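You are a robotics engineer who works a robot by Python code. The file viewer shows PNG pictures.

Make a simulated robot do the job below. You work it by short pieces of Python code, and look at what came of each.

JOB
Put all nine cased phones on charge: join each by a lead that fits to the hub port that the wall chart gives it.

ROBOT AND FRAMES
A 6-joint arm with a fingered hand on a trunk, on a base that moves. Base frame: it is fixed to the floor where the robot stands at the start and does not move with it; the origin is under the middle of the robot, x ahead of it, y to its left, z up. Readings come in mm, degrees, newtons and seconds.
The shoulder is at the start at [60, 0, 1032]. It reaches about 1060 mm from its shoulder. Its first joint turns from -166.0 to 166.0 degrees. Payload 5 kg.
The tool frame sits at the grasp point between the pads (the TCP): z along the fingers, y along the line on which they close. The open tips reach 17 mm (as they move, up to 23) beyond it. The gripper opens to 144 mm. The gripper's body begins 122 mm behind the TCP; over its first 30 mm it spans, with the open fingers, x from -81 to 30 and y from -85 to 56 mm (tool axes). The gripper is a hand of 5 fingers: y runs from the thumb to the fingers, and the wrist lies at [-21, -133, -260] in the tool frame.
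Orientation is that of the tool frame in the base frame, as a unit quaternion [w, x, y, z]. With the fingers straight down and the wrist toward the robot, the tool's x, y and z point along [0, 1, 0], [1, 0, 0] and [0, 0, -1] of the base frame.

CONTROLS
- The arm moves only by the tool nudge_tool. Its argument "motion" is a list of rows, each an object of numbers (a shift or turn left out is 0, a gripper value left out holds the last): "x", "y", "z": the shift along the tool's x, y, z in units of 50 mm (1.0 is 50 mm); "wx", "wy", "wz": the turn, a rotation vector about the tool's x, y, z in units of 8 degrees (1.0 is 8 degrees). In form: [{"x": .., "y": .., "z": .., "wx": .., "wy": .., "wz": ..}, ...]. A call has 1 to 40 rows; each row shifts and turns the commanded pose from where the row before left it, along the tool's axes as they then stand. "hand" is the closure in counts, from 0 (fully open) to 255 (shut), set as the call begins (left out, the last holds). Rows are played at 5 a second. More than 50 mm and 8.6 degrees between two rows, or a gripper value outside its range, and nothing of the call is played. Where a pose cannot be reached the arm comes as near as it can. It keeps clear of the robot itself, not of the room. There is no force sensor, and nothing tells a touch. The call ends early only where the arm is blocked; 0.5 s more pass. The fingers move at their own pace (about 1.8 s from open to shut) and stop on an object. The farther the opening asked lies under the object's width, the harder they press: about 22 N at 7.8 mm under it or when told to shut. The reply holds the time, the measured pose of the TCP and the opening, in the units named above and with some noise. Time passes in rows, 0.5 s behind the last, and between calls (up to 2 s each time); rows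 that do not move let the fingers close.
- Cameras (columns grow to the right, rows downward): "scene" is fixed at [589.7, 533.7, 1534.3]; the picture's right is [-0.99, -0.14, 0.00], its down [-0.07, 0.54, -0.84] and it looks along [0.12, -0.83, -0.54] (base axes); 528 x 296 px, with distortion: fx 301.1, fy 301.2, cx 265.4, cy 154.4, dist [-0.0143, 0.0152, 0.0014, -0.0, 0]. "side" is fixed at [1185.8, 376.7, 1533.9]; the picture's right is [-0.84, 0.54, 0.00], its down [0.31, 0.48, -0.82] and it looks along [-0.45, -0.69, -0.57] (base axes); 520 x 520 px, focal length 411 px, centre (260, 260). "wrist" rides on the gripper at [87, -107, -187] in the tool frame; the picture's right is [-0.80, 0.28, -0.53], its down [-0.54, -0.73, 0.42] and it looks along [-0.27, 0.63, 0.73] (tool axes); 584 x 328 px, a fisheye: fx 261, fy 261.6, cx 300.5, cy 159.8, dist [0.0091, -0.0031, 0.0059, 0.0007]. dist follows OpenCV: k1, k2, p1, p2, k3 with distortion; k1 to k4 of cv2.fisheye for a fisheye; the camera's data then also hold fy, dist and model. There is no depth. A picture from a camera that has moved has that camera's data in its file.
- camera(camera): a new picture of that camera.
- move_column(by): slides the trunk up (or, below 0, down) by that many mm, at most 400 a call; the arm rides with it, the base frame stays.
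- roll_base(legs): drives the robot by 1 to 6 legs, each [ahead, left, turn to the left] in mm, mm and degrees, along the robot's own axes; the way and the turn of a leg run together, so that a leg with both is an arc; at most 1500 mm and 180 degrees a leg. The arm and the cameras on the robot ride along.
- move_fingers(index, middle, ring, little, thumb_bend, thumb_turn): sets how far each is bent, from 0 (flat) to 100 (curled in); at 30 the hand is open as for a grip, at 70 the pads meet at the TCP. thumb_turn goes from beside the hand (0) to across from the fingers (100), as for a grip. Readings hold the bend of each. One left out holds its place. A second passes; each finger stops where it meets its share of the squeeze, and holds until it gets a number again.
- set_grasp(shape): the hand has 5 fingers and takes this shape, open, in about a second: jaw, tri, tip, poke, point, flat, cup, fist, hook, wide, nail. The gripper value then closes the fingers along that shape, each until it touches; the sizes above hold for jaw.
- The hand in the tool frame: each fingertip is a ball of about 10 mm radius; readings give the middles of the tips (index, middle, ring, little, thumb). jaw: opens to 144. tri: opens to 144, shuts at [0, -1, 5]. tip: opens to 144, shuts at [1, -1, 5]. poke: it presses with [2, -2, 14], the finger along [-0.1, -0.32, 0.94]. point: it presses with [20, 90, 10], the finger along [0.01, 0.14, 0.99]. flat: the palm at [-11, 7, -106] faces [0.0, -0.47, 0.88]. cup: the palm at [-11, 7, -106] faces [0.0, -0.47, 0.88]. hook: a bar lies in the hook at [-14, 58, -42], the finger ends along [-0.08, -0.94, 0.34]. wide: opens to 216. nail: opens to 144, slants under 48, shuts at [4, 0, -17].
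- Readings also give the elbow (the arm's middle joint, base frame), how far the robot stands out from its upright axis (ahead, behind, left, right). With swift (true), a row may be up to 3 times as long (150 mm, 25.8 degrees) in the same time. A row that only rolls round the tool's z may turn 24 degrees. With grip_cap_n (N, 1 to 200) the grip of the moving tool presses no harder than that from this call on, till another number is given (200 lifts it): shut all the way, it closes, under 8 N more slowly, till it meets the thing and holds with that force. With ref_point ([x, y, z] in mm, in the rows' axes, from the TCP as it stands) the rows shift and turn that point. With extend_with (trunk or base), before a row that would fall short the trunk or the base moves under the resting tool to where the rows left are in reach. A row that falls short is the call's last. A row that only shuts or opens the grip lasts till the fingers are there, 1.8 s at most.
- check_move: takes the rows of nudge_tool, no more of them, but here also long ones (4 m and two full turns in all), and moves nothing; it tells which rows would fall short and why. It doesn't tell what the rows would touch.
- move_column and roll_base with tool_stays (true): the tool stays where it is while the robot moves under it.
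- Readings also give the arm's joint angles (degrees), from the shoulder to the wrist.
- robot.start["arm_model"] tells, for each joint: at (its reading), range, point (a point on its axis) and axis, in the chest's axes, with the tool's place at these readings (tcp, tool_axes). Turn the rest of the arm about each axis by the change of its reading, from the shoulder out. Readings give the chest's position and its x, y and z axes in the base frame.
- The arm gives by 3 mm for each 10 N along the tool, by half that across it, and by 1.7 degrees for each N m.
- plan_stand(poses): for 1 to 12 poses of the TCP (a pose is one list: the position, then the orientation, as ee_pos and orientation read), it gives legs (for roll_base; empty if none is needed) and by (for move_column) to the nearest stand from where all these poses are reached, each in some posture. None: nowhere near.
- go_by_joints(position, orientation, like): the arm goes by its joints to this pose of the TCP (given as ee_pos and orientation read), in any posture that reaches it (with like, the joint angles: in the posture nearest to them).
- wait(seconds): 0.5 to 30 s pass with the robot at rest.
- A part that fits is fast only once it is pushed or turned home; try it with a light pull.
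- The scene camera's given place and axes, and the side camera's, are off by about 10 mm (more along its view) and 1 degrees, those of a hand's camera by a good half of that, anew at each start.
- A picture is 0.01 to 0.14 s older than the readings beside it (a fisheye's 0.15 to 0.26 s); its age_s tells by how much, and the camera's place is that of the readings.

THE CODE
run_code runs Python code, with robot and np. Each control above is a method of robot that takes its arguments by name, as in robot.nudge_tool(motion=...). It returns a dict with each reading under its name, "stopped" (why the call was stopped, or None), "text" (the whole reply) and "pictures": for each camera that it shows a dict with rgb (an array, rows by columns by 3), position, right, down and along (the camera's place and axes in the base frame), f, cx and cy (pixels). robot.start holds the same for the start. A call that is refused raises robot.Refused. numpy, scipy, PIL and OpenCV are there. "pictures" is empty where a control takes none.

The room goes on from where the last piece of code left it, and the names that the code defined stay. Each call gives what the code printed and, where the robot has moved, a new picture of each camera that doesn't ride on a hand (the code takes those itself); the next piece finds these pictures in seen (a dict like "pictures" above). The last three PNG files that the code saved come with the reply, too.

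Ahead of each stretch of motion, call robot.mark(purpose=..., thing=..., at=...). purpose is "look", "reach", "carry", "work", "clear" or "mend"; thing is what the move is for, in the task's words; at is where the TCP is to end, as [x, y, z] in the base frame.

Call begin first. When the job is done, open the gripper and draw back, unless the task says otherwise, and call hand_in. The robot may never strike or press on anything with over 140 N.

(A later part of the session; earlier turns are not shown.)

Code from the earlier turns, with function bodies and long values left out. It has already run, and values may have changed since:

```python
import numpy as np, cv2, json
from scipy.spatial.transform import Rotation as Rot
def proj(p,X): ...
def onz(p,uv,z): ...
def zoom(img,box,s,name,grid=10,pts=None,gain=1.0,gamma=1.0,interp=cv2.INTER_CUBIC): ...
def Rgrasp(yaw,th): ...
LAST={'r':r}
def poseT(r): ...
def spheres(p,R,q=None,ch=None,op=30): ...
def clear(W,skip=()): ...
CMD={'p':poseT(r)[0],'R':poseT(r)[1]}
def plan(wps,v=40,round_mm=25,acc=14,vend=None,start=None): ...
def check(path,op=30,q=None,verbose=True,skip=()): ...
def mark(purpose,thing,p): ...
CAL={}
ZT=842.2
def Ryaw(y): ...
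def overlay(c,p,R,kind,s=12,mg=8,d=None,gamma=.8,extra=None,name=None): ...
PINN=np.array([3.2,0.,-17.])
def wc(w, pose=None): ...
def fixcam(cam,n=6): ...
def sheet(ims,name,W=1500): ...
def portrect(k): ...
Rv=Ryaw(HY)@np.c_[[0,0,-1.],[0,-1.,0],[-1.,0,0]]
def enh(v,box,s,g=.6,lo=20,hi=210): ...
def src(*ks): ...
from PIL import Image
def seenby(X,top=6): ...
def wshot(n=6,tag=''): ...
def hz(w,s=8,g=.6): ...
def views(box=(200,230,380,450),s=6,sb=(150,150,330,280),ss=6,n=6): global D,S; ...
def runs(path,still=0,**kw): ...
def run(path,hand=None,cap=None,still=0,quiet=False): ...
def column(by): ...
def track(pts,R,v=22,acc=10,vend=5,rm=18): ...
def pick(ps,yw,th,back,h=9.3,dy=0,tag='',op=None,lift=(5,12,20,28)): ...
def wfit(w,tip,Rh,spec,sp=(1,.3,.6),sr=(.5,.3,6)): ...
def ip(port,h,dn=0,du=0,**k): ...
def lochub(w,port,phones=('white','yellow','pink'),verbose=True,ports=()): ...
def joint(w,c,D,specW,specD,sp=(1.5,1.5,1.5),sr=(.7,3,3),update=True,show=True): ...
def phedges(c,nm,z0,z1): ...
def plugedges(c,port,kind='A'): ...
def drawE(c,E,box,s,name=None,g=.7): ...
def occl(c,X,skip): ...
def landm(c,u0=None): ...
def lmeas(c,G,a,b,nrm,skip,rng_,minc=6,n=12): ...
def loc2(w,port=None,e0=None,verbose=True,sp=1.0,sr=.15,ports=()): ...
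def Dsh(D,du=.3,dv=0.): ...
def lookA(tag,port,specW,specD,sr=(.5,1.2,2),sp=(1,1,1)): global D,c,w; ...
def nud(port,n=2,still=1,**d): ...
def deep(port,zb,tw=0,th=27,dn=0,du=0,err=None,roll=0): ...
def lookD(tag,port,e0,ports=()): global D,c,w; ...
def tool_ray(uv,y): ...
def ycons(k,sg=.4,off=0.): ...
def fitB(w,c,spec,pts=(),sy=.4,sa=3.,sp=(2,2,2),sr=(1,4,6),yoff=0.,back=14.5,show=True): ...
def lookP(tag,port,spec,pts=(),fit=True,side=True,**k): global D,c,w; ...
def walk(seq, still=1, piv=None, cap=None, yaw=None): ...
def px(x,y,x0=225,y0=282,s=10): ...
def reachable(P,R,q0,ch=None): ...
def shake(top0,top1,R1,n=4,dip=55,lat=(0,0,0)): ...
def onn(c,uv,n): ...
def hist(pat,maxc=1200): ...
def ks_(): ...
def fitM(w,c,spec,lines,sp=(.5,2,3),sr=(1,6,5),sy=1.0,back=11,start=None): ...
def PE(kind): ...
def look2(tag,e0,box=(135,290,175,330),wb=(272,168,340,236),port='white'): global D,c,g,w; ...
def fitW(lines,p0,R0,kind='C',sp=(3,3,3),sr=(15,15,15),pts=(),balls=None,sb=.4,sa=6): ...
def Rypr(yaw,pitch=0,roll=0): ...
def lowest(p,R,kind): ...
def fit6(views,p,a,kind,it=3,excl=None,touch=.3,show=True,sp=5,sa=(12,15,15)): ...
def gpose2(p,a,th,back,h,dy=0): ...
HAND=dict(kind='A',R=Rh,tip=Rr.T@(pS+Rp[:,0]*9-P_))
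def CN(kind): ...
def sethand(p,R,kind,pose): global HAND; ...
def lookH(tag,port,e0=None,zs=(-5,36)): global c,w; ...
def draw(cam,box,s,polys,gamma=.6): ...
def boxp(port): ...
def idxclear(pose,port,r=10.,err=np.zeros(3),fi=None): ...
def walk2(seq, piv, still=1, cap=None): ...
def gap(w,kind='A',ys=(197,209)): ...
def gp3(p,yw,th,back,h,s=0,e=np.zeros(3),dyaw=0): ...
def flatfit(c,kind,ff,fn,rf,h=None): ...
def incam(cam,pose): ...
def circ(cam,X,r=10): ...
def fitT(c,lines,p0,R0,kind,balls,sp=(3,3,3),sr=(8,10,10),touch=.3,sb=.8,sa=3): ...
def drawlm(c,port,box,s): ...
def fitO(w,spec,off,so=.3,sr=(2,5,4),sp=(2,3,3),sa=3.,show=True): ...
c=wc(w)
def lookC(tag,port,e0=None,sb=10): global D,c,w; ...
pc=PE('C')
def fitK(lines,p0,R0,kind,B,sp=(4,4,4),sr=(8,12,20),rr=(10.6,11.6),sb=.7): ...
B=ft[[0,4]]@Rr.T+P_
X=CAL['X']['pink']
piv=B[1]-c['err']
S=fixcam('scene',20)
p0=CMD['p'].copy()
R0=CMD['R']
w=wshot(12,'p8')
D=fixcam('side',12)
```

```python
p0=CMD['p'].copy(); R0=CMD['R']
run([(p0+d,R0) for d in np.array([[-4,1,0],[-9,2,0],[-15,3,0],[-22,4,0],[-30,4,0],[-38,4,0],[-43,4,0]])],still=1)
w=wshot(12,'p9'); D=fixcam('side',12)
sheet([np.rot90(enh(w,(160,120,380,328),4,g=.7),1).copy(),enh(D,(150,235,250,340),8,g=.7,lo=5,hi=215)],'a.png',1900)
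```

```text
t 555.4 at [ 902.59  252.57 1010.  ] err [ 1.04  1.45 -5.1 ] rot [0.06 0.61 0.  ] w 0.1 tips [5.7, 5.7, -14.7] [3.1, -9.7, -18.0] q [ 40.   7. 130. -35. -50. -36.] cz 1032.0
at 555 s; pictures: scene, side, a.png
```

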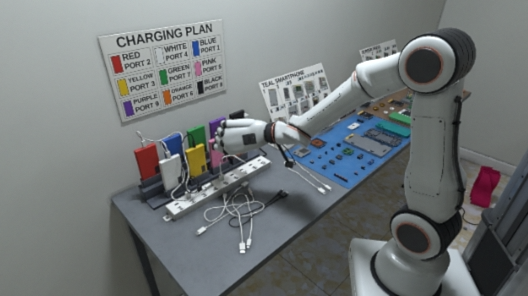

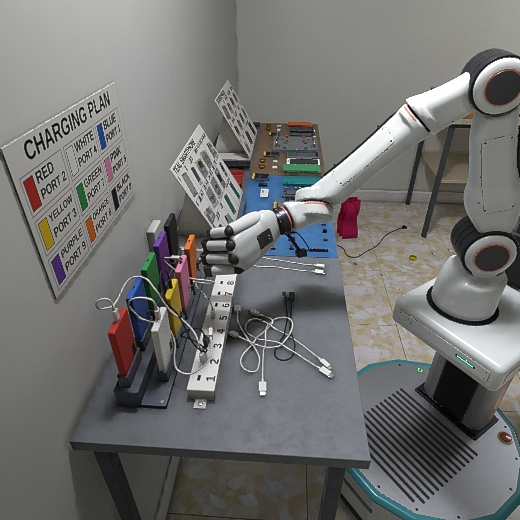

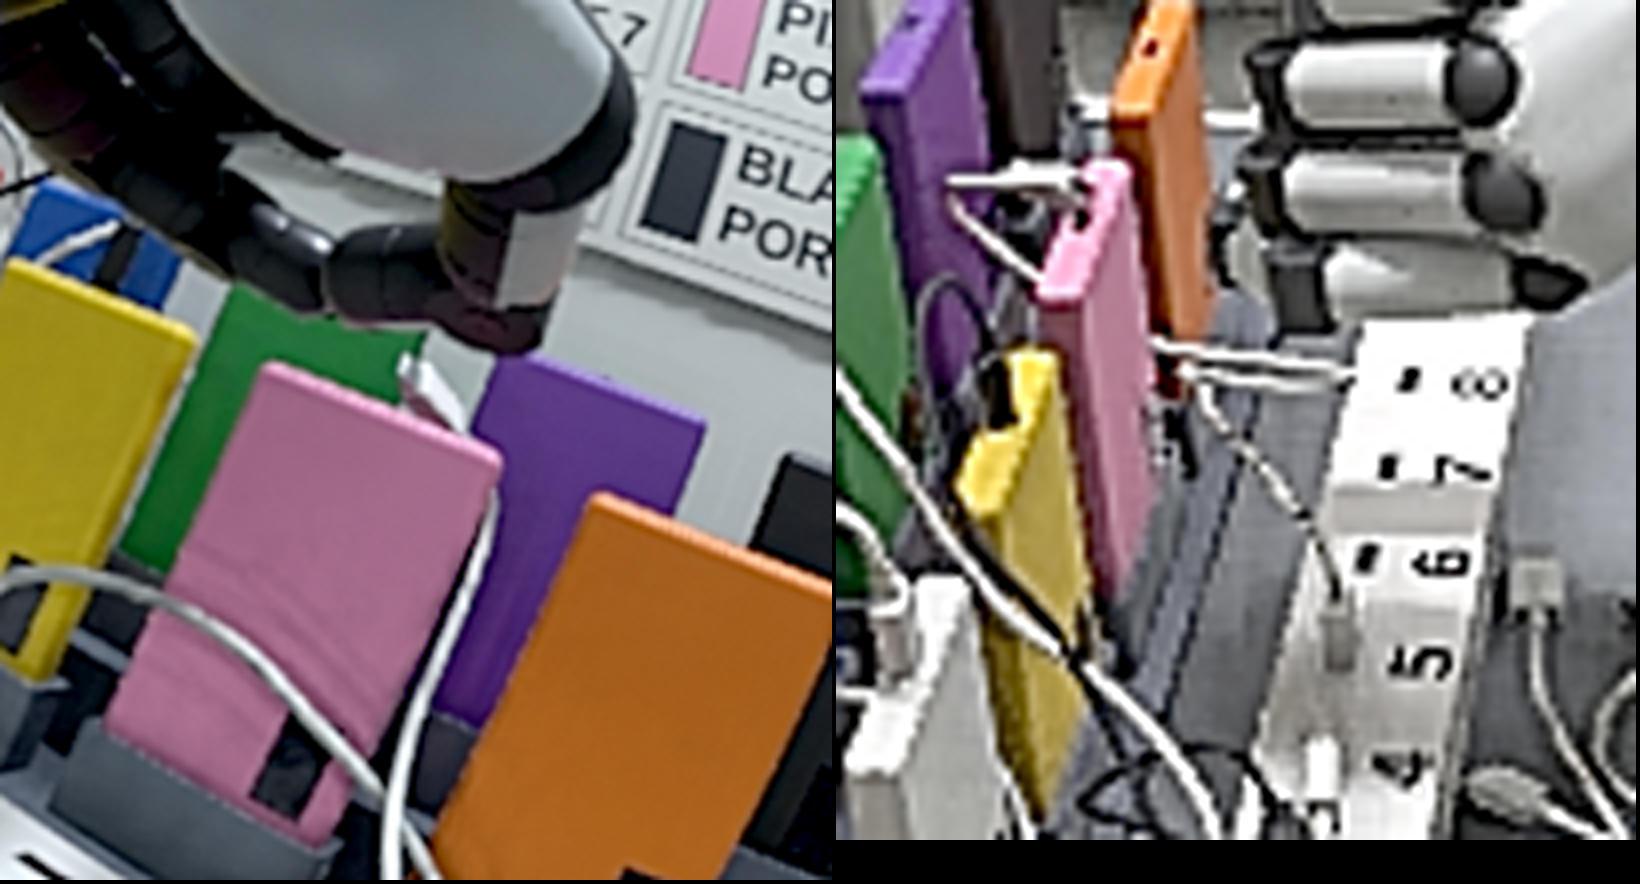

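```python
w=wshot(24,'p9b'); c=loc2(w,'pink',e0=np.array([1,1.2,-4.]),verbose=True); D=fixcam('side',30); S=fixcam('scene',30)
X=CAL['X']['pink']; q=X+[10,-12,3]; uw,ud,us=proj(c,q)[0],proj(D,q)[0],proj(S,q)[0]; print(uw,ud,us)
bx=lambda u,a,b:(u[0]-a,u[1]-b,u[0]+a,u[1]+b)
sheet([zoom(w['avg'],bx(uw,20,22),18,None,grid=5,gamma=.8),zoom(D['avg'],bx(ud,16,12),26,None,grid=2,gamma=.8),zoom(S['avg'],bx(us,14,12),24,None,grid=2,gamma=.9)],'a.png',1700)
```

```text
loc-cmd [ 0.75  0.36 -3.1 ] [0.16 0.65 0.22] read-cmd [ 0.11  0.82 -4.87] sd [0.29 0.16 0.17] {'redL1': 0.1, 'redR1': 0.6, 'redT': 0.7, 'blueL1': -0.0, 'blueR1': 0.7, 'greenL1': -0.1, 'purpleL1': -0.1, 'purpleR1': 0.1, 'blackL1': 0.1, 'whiteL0': 0.3, 'whiteR0': -0.2, 'whiteR1': -0.9, 'whiteT': -0.6, 'yellowL0': -0.3, 'yellowL1': -1.2, 'yellowR0': 0.2, 'yellowR1': -1.2, 'yellowT': -0.8, 'pinkL0': -0.4, 'pinkL1': -0.3, 'pinkR0': -0.0, 'pinkR1': -0.2, 'orangeL0': -0.5, 'orangeL1': -0.2, 'orangeR0': -0.1, 'orangeR1': -0.2, 'orangeT': -0.4, 'h2bF': 0.4, 'h2bN': -0.6, 'h3bF': 1.1, 'h5bF': 0.1, 'h5bN': -0.3, 'hub100': 0.2, 'hub180': 0.2, 'hub260': 0.3, 'hub340': -0.1, 'hub420': 0.0} {}
[275.35 228.9 ] [176.96 257.91] [217.45 134.39]
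at 555 s; pictures: a.png
```

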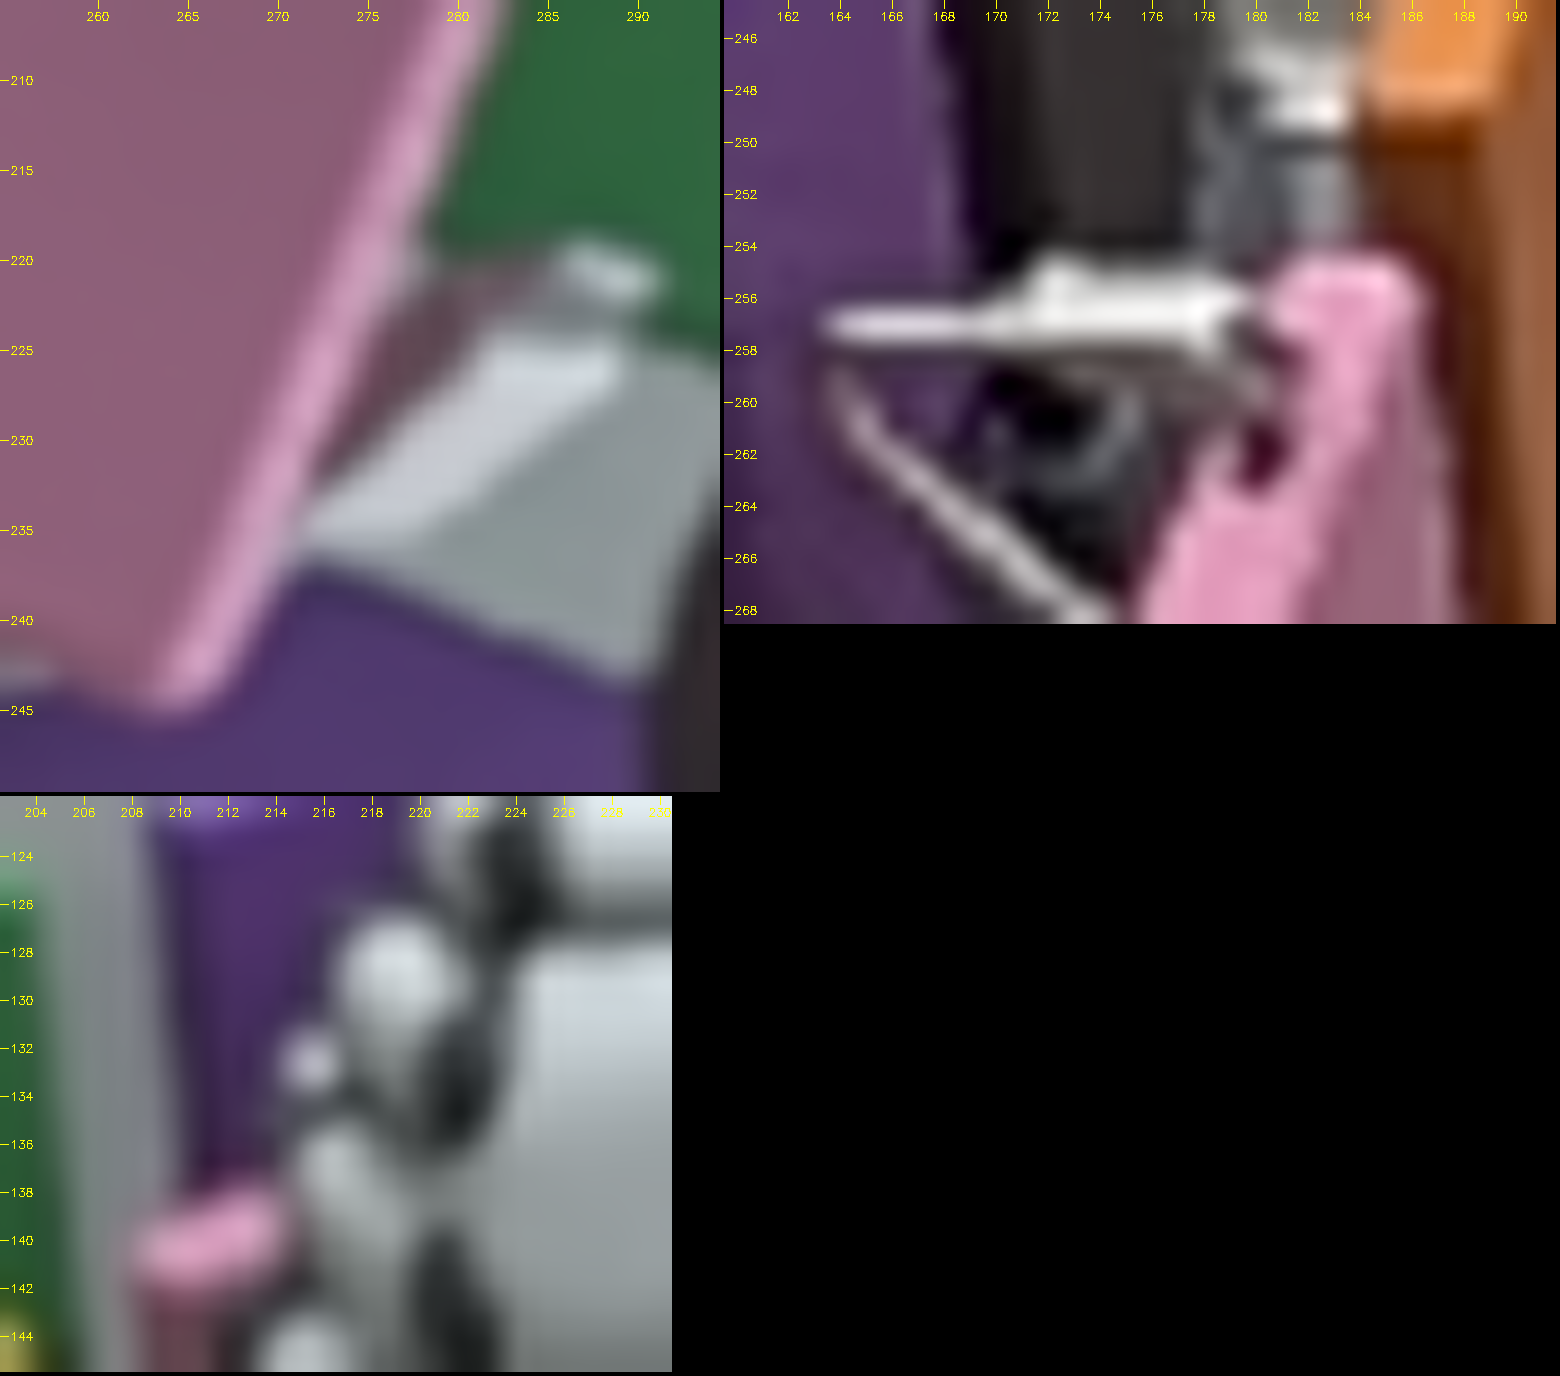

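```python
pts=[(c,(6.5,0,0),(288.3,220.7),.5),(c,(0,0,0),(283.8,222.7),.8),(D,(0,0,0),(178.7,257.6),.5),(D,(-23.2,0,0),(171.5,257),.5),(c,(-23.2,0,0),(272,233),1.5),(D,(-31,0,0),(169.3,257),.7)]
p_,R_=fitW([],X+[3,-8,6],Rypr(150,-15,0),'C',sp=(10,10,10),sr=(30,30,30),pts=pts)
print((p_-X).round(1),R_[:,0].round(2)); yw=np.degrees(np.arctan2(R_[1,0],R_[0,0])); pt=-np.degrees(np.arcsin(R_[2,0])); print(yw,pt)
ims=[]
for ro in(-30,0,30,60,90,120):
    Rq=Rypr(yw,pt,ro); a=overlay(c,p_,Rq,'C',s=11,mg=4); b=overlay(D,p_,Rq,'C',s=16,mg=3); ims+=[a[:,a.shape[1]//2:],b[:,b.shape[1]//2:]]
sheet(ims,'a.png',1800)
```

```text
v [0.7 3.9 3.4 1.3 1.4 1.6] sd [ 1.   0.4  0.4 25.2 14.2  8.7] res [-0.5 -0.3  0.8  0.9 -0.3  0.1  0.3  0.4  0.3 -0.   0.1  0.1]
[ 3.7 -4.1  9.4] [-0.84  0.45  0.29]
151.69843496765904 -16.910424966454073
at 555 s; pictures: a.png
```

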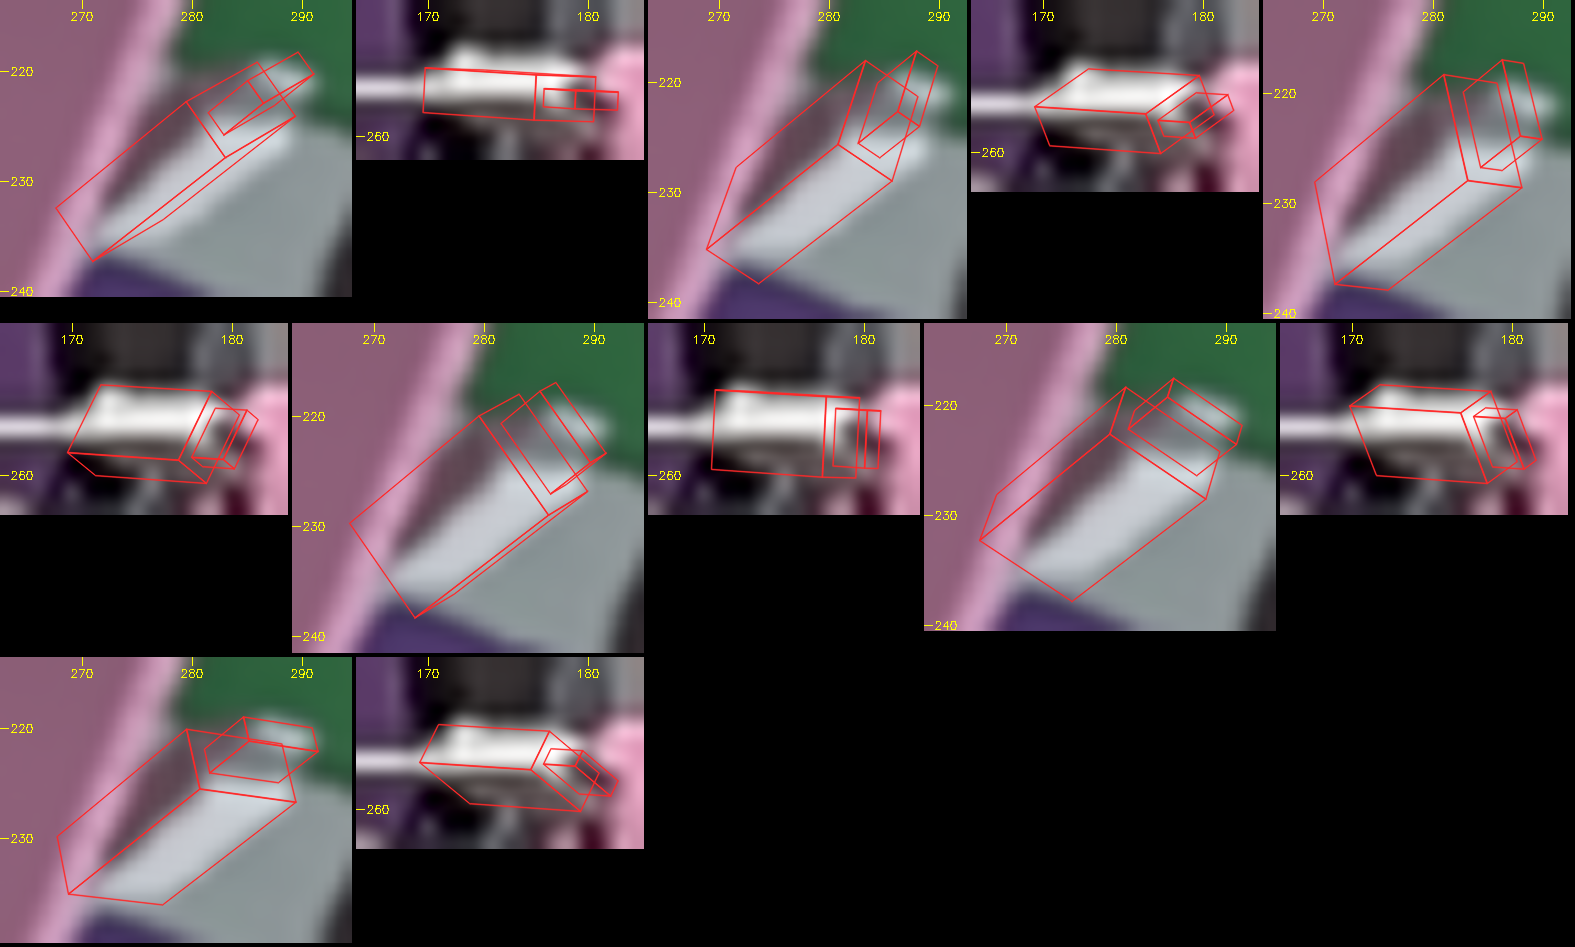

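```python
Rq=Rypr(yw,pt,108); gc=p_-Rq[:,0]*16+[0,0,2.5]; print(gc-X)
e=np.array([-.5,.5,-3.5])
Rg=Rgrasp(170,-12); g=(gc-Rg@PINN+Rg[:,1]*1.2-e,Rg)
p0=CMD['p'].copy()
wp=[(p0+[-10,0,25],Rgrasp(186,-62)),(np.array([905,245,1062.]),Rgrasp(188,-42)),(g[0]+[-8,0,42],Rgrasp(172,-14)),(g[0]+[0,0,16],Rg)]
path=plan(wp,v=36,acc=9,vend=5,round_mm=18); check(path,24); check(path+plan([g],v=6,start=path[-1]),24)
for nm,cam,uv in(('A4',S,(284,194)),('B4',S,(280.3,191.5)),('A4d',D,(291.3,295.3)),('B4d',D,(283.7,294.5))): print(nm,np.ravel(onz(cam,uv,ZT+5)).round(1))
sheet([zoom(S['avg'],(265,180,300,210),16,None,grid=5,gamma=.7),zoom(D['avg'],(272,280,305,312),16,None,grid=5,gamma=.7)],'a.png',1700)
```

```text
[ 17.19 -11.36   7.25]
rows 16 ikerr 0.0 qend [  44.   40.   58. -117.  -86.  106.] qmin [  41.    6.   58. -117.  -87.  -32.] qmax [ 49.  40. 129. -39. -50. 106.] dq [ 2.  4.  7. 12.  5. 14.]
  clear {'wall': (48.8, 43, 15), 'front': (14.6, 11, 15), 'back': (7.4, 21, 15)}
rows 19 ikerr 0.0 qend [  44.   40.   60. -117.  -84.  103.] qmin [  41.    6.   58. -117.  -87.  -32.] qmax [ 49.  40. 129. -39. -50. 106.] dq [ 2.  4.  7. 12.  5. 14.]
  clear {'wall': (48.8, 43, 15), 'front': (-1.0, 11, 18), 'back': (-8.0, 21, 18)}
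A4 [677.1 170.7 847.2]
B4 [695.1 170.2 847.2]
A4d [677.6 173.5 847.2]
B4d [697.6 171.4 847.2]
at 555 s; pictures: a.png
```

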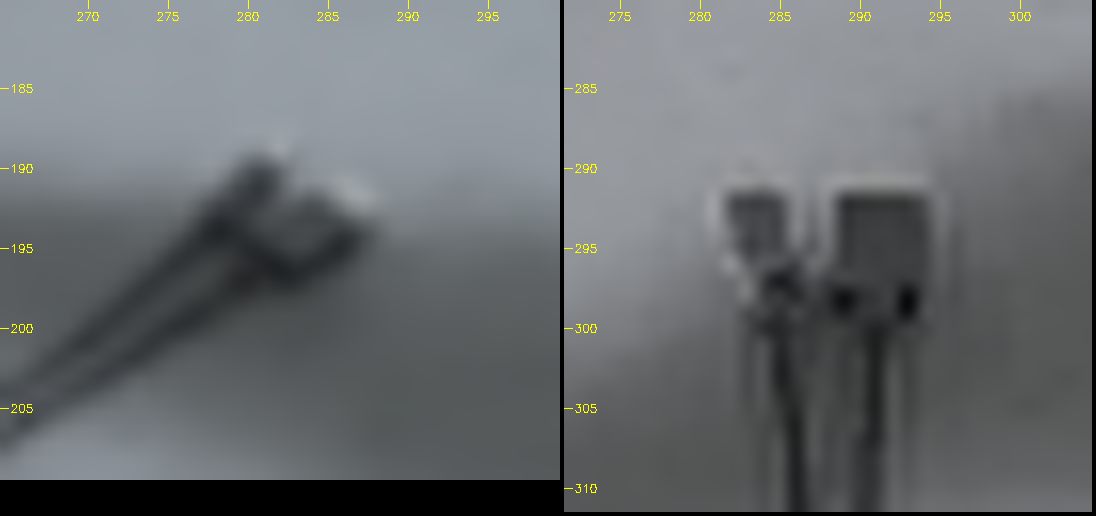

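```python
for yw_ in(165,175,185):
    for th in(-20,-30,-40):
        Rg=Rgrasp(yw_,th); p=gc-Rg@PINN+Rg[:,1]*1.2; cl=clear(spheres(p,Rg,None,None,20)); print(yw_,th,cl['front'],cl['back'])
```

```text
165 -20 (-5.0, 11) (-7.8, 21)
165 -30 (-5.1, 11) (-1.7, 21)
165 -40 (-5.2, 14) (4.4, 21)
175 -20 (-3.4, 11) (-0.8, 21)
175 -30 (-3.5, 14) (5.6, 21)
175 -40 (-5.2, 14) (12.0, 21)
185 -20 (-3.2, 0) (5.5, 32)
185 -30 (-3.3, 14) (12.5, 32)
185 -40 (-5.1, 14) (19.7, 11)
at 555 s; pictures: none, as the robot has not moved
```

```python
gc=p_-Rq[:,0]*17.5+[0,0,3]; Rg=Rgrasp(179,-27); g=(gc-Rg@PINN+Rg[:,1]*1.2-e,Rg); p0=CMD['p'].copy()
wp=[(p0+[-5,0,25],Rgrasp(184,-64)),(np.array([915,245,1052.]),Rgrasp(186,-45)),(g[0]+[-6,0,32],Rgrasp(180,-28)),(g[0]+[0,0,17],Rg)]
path=plan(wp,v=36,acc=9,vend=5,round_mm=14); _,wo,_=check(path,24); assert min(wo[k][0] for k in('front','back','wall'))>5
mark('mend','phone plug lying on the pink phone',g[0]); run(path,hand=216,cap=5,still=1)
w=wshot(16,'p10'); c=loc2(w,'pink',e0=e,verbose=False); print(c['err'],c['sd']); D=fixcam('side',12)
sheet([overlay(c,p_,Rq,'C',s=12,mg=16,gamma=.7,extra=[portrect('pink')]),overlay(D,p_,Rq,'C',s=14,mg=14)],'a.png',1900)
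```

```text
rows 13 ikerr 0.0 qend [  45.   32.   72. -113.  -74.   78.] qmin [  41.    6.   72. -113.  -74.  -32.] qmax [ 48.  32. 129. -39. -50.  78.] dq [ 2.  5.  7. 11.  4. 13.]
  clear {'wall': (69.5, 43, 12), 'front': (16.5, 11, 12), 'back': (18.1, 21, 12)}
Traceback (most recent call last):
  File "code425", line 4, in <module>
    mark('mend','phone plug lying on the pink phone',g[0]); run(path,hand=216,cap=5,still=1)
                                                            ~~~^^^^^^^^^^^^^^^^^^^^^^^^^^^^^
  File "code200", line 7, in run
    r=_run(path,hand,cap,still,quiet)
  File "code18", line 53, in run
    p,R=poseT(r)
        ~~~~~^^^
  File "code10", line 5, in poseT
    def poseT(r): return TT@np.array(r['ee_pos']), TT@Rq(r['orientation'])
                                                      ~~^^^^^^^^^^^^^^^^^^
TypeError: 'numpy.ndarray' object is not callable
at 559 s; pictures: scene, side
```

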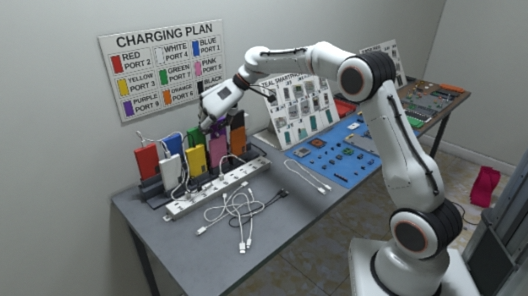

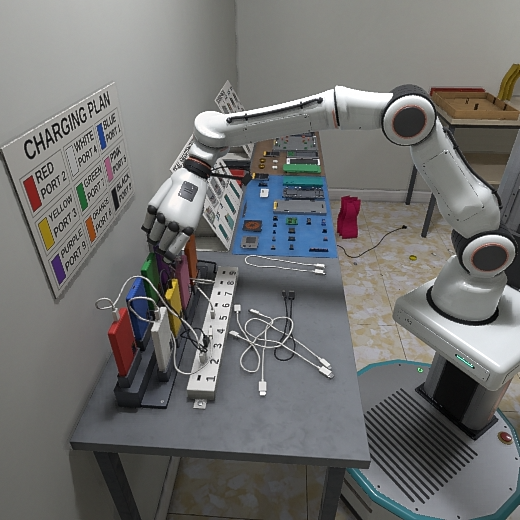

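```python
Rc8=Rq.copy()
def Rq(q): return Rot.from_quat([q[1],q[2],q[3],q[0]]).as_matrix()
import linecache,re
names=set()
for k,v in list(linecache.cache.items()):
    if k.startswith('code') and len(v)==4: names|=set(re.findall(r'^def (\w+)',''.join(v[2]),flags=re.M))
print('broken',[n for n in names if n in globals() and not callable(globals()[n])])
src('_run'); print(CMD['p'],path[-1][0],poseT(LAST['r'])[0])
w=wshot(16,'p10'); c=loc2(w,'pink',e0=e,verbose=False); print(c['err'],c['sd']); D=fixcam('side',12)
sheet([overlay(c,p_,Rc8,'C',s=12,mg=16,gamma=.7,extra=[portrect('pink')]),overlay(D,p_,Rc8,'C',s=14,mg=14)],'a.png',1900)
```

```text
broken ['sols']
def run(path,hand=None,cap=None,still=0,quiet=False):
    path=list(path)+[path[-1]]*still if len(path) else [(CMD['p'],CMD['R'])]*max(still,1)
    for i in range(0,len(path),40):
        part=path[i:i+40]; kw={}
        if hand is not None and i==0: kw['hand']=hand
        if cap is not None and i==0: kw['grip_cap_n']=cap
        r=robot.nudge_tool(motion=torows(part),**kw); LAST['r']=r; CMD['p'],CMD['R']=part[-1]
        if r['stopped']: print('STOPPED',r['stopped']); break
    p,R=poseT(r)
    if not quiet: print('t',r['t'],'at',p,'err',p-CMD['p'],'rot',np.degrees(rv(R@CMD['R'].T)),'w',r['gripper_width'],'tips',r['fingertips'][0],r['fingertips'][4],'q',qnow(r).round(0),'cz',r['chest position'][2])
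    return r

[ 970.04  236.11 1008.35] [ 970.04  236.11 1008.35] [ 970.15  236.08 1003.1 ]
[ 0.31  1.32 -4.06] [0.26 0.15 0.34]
at 559 s; pictures: a.png
```

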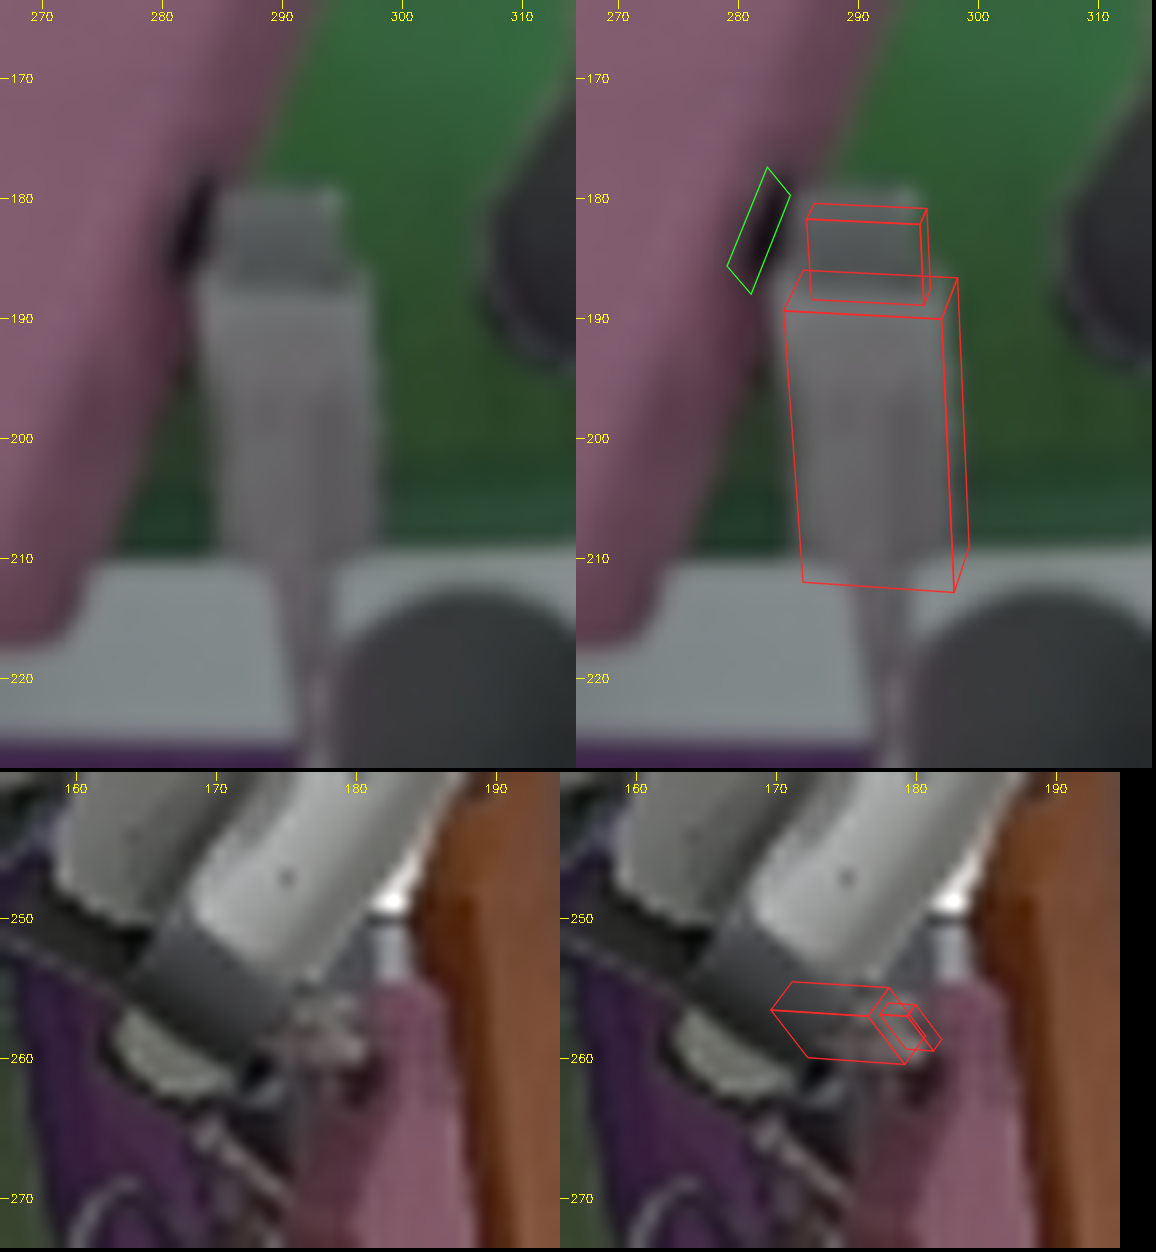

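```python
e=c['err']; g=(gc+[0,.5,0]-Rg@PINN+Rg[:,1]*1.2-e,Rg)
run(plan([g],v=9,acc=6,vend=4),quiet=True); run([],hand=255,cap=8,still=5)
w=wshot(16,'p11'); c=loc2(w,'pink',e0=e,verbose=False); print(c['err'])
sheet([zoom(w['avg'],(270,165,345,245),12,None,grid=5,gamma=.6)],'a.png',1900)
```

```text
t 561.7 at [969.3  235.06 985.4 ] err [ 0.07 -0.74 -6.51] rot [ 0.03  0.55 -0.04] w 3.9 tips [6.7, 9.8, -16.1] [3.4, -15.0, -17.5] q [  45.   33.   74. -113.  -72.   76.] cz 1032.0
[-0.3   1.12 -4.2 ]
at 562 s; pictures: scene, side, a.png
```

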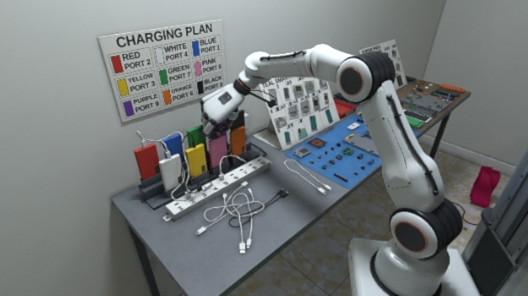

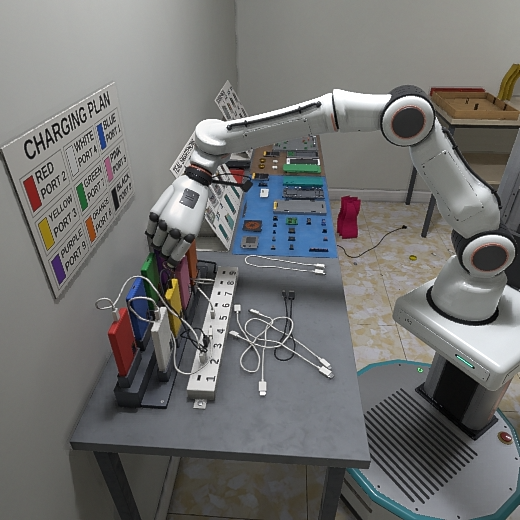

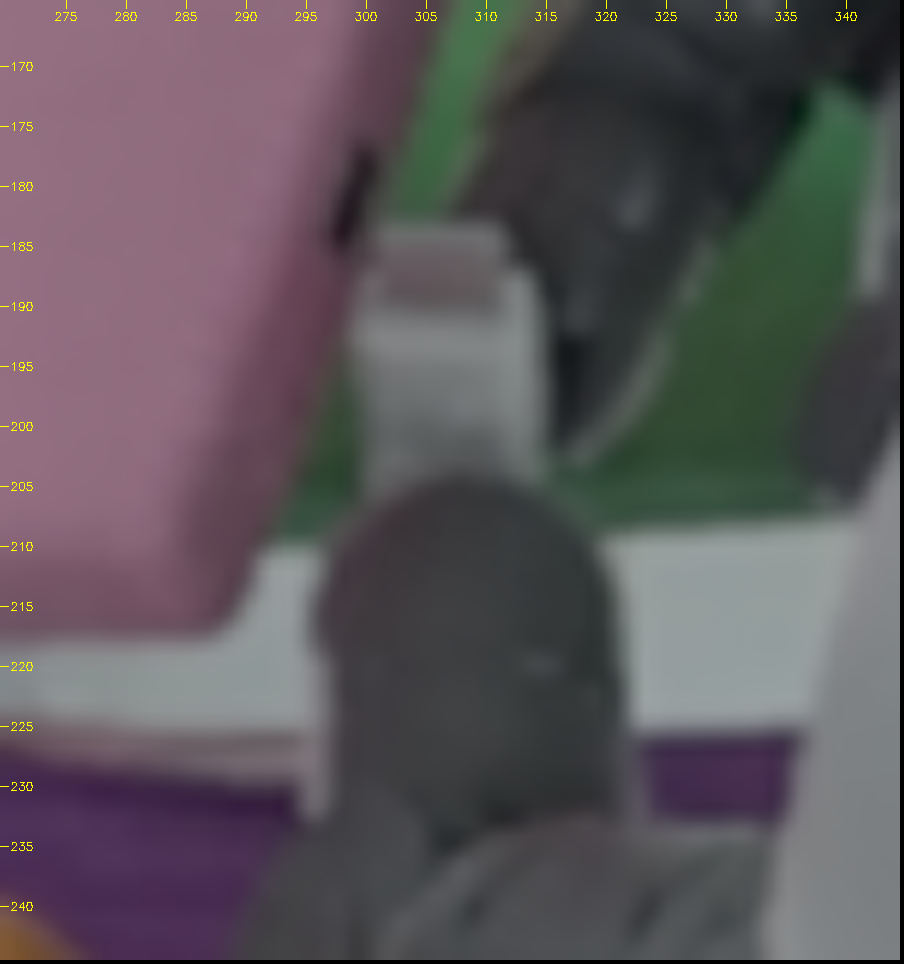

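```python
P_,Rr=c['pose']; ft=np.array(LAST['r']['fingertips']); B=ft[[0,4]]@Rr.T+P_
pts=[(c,(6.5,0,0),(306.5,183.7),.5),(c,(0,0,0),(307,189.7),.7)]
p2,R2=fitW([(c,*pc['ax'],(307.3,203),.5)],p_+[0,-2,0],Rc8,'C',sp=(2,3,2),sr=(10,10,15),pts=pts); print((p2-X).round(1),R2[:,0].round(2),((B-p2)@R2).round(1))
ph_,Rh_=Rr.T@(p2-P_),Rr.T@R2; print(ph_,Rh_[:,0])
# target: plug level, heading 180, hand rolled index-side down
ax=Rh_[:,0]; thr=np.degrees(np.arctan2(ax[2],ax[0])); R1=Rgrasp(180,thr+3); d=R1@ax; R1=Ryaw(180-np.degrees(np.arctan2(d[1],d[0])))@R1; R1=Rot.from_rotvec(np.radians([-14,0,0])).as_matrix()@R1
e=np.array([-1.5,0,-2.]); g=(np.array([642,167,ZT+13.5])-R1@ph_-e,R1); print(thr,R1@ax,(g[0]+e+ft[[0,4]]@R1.T-[0,0,ZT]).round(1))
p0=CMD['p'].copy()
wp=[(p0+[-2,0,32],CMD['R']),(p0+[-60,-12,60],Rgrasp(184,-30)),(np.array([780,195,1020.]),Rgrasp(190,-35)),(g[0]+[5,5,70],Rot.from_matrix([R1,R1,Rgrasp(190,-38)]).mean().as_matrix()),(g[0]+[0,0,14],R1)]
path=plan(wp,v=26,acc=6,vend=5,round_mm=20); _,wo,_=check(path+plan([g],start=path[-1]),8); assert min(wo[k][0] for k in('hub','wall','back'))>3 and wo['table'][0]>0
mark('mend','phone plug of the lead for the pink phone: rest it on the black plug for a deep pinch',g[0]); run(path,still=2)
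w=wshot(12,'p12'); c=wc(w); print(c['pose'][0]-CMD['p']); D=fixcam('side',8); S=fixcam('scene',8)
sheet([zoom(w['avg'],(250,140,370,270),7,None,grid=10,gamma=.6),enh(D,(160,230,340,340),5),enh(S,(190,110,330,230),6)],'a.png',1900)
```

```text
v [ 0.1 -1.  -0.5  2.3  2.3  7.6] sd [1.5 1.3 1.2 9.3 5.1 8.3] res [-0.1  0.1 -0.3 -0.2  0.4]
[ 3.8 -7.1  8.9] [-0.88  0.33  0.34] [[ -9.5   2.1   9.8]
 [-18.5   1.4 -13.6]]
[ 15.25   3.29 -24.8 ] [ 0.64  0.32 -0.7 ]
-47.374358075981846 [-1.    0.01  0.05] [[651.5 176.7  10.8]
 [660.7 155.1  19.6]]
rows 23 ikerr 0.0 qend [  62.    2.  139. -105.  -61.    1.] qmin [  45.   -4.   73. -113.  -80.    1.] qmax [  62.   32.  139. -104.  -61.   78.] dq [2. 4. 6. 1. 3. 6.]
  clear {'table': (2.2, 0, 22), 'front': (6.0, 11, 0), 'back': (10.8, 21, 0)}
t 566.4 at [670.46 169.86 859.5 ] err [-0.87 -1.06 -3.94] rot [0.07 0.45 0.01] w 2.6 tips [5.7, 10.3, -15.5] [4.2, -14.2, -17.4] q [  62.    1.  139. -106.  -62.    4.] cz 1032.2
[-1.61 -0.75 -3.46]
at 566 s; pictures: scene, side, a.png
```

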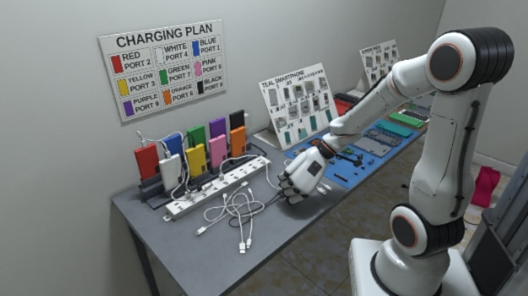

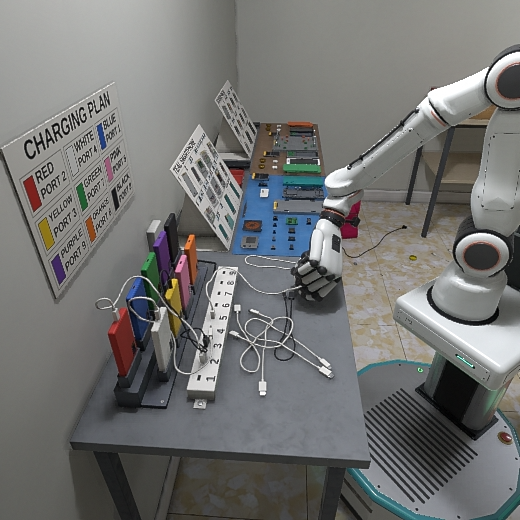

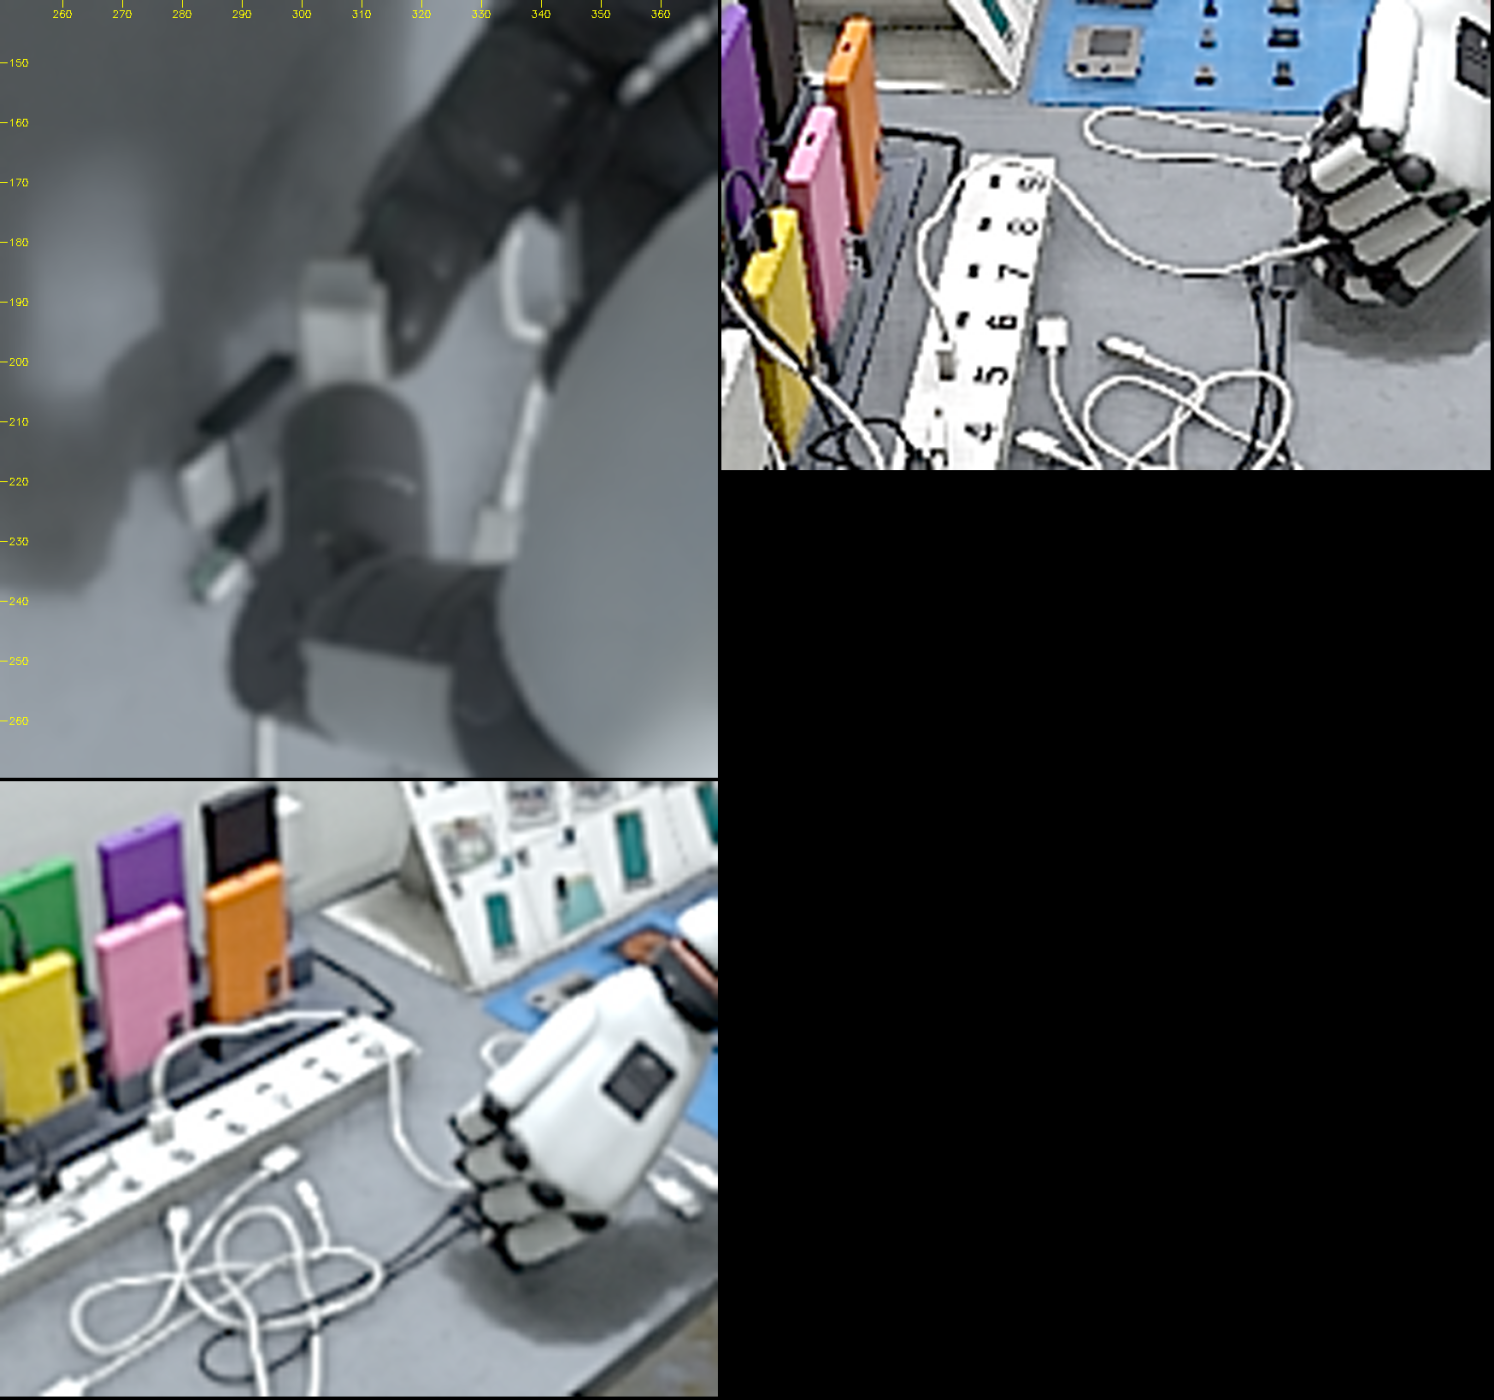

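```python
run(plan([(CMD['p']+[0,0,-9],CMD['R'])],v=6,acc=4,vend=3),quiet=True); run([],hand=218,still=2,quiet=True)
e=np.array([-1.5,-.3,-2.5]); g=gp3([641,172,0],182,12,10,30,e=e)
path=plan([(CMD['p']+[-3,0,20],CMD['R']),g],v=40,acc=11,vend=6,round_mm=8); check(path,22); run(path,still=1)
w=wshot(14,'p13'); c=wc(w); e=c['pose'][0]-CMD['p']; print(e); S=fixcam('scene',12)
sheet([zoom(w['avg'],(255,160,355,260),9,None,grid=5,gamma=.6),enh(S,(260,165,320,215),12)],'a.png',1900)
```

```text
rows 12 ikerr 0.0 qend [  54.   22.  108. -121.  -91.   87.] qmin [  54.   -1.  108. -122.  -91.    5.] qmax [  62.   22.  139. -106.  -63.   87.] dq [ 2.  3.  4.  4.  4. 11.]
  clear {'table': (16.3, 0, 0)}
t 572.6 at [652.06 172.54 853.8 ] err [-0.03 -0.09 -3.61] rot [0.11 0.82 0.08] w 21.6 tips [4.2, 21.0, -16.4] [3.6, -22.3, -17.3] q [  54.   23.  108. -121.  -91.   87.] cz 1031.4
[-0.56  0.22 -2.76]
at 573 s; pictures: scene, side, a.png
```

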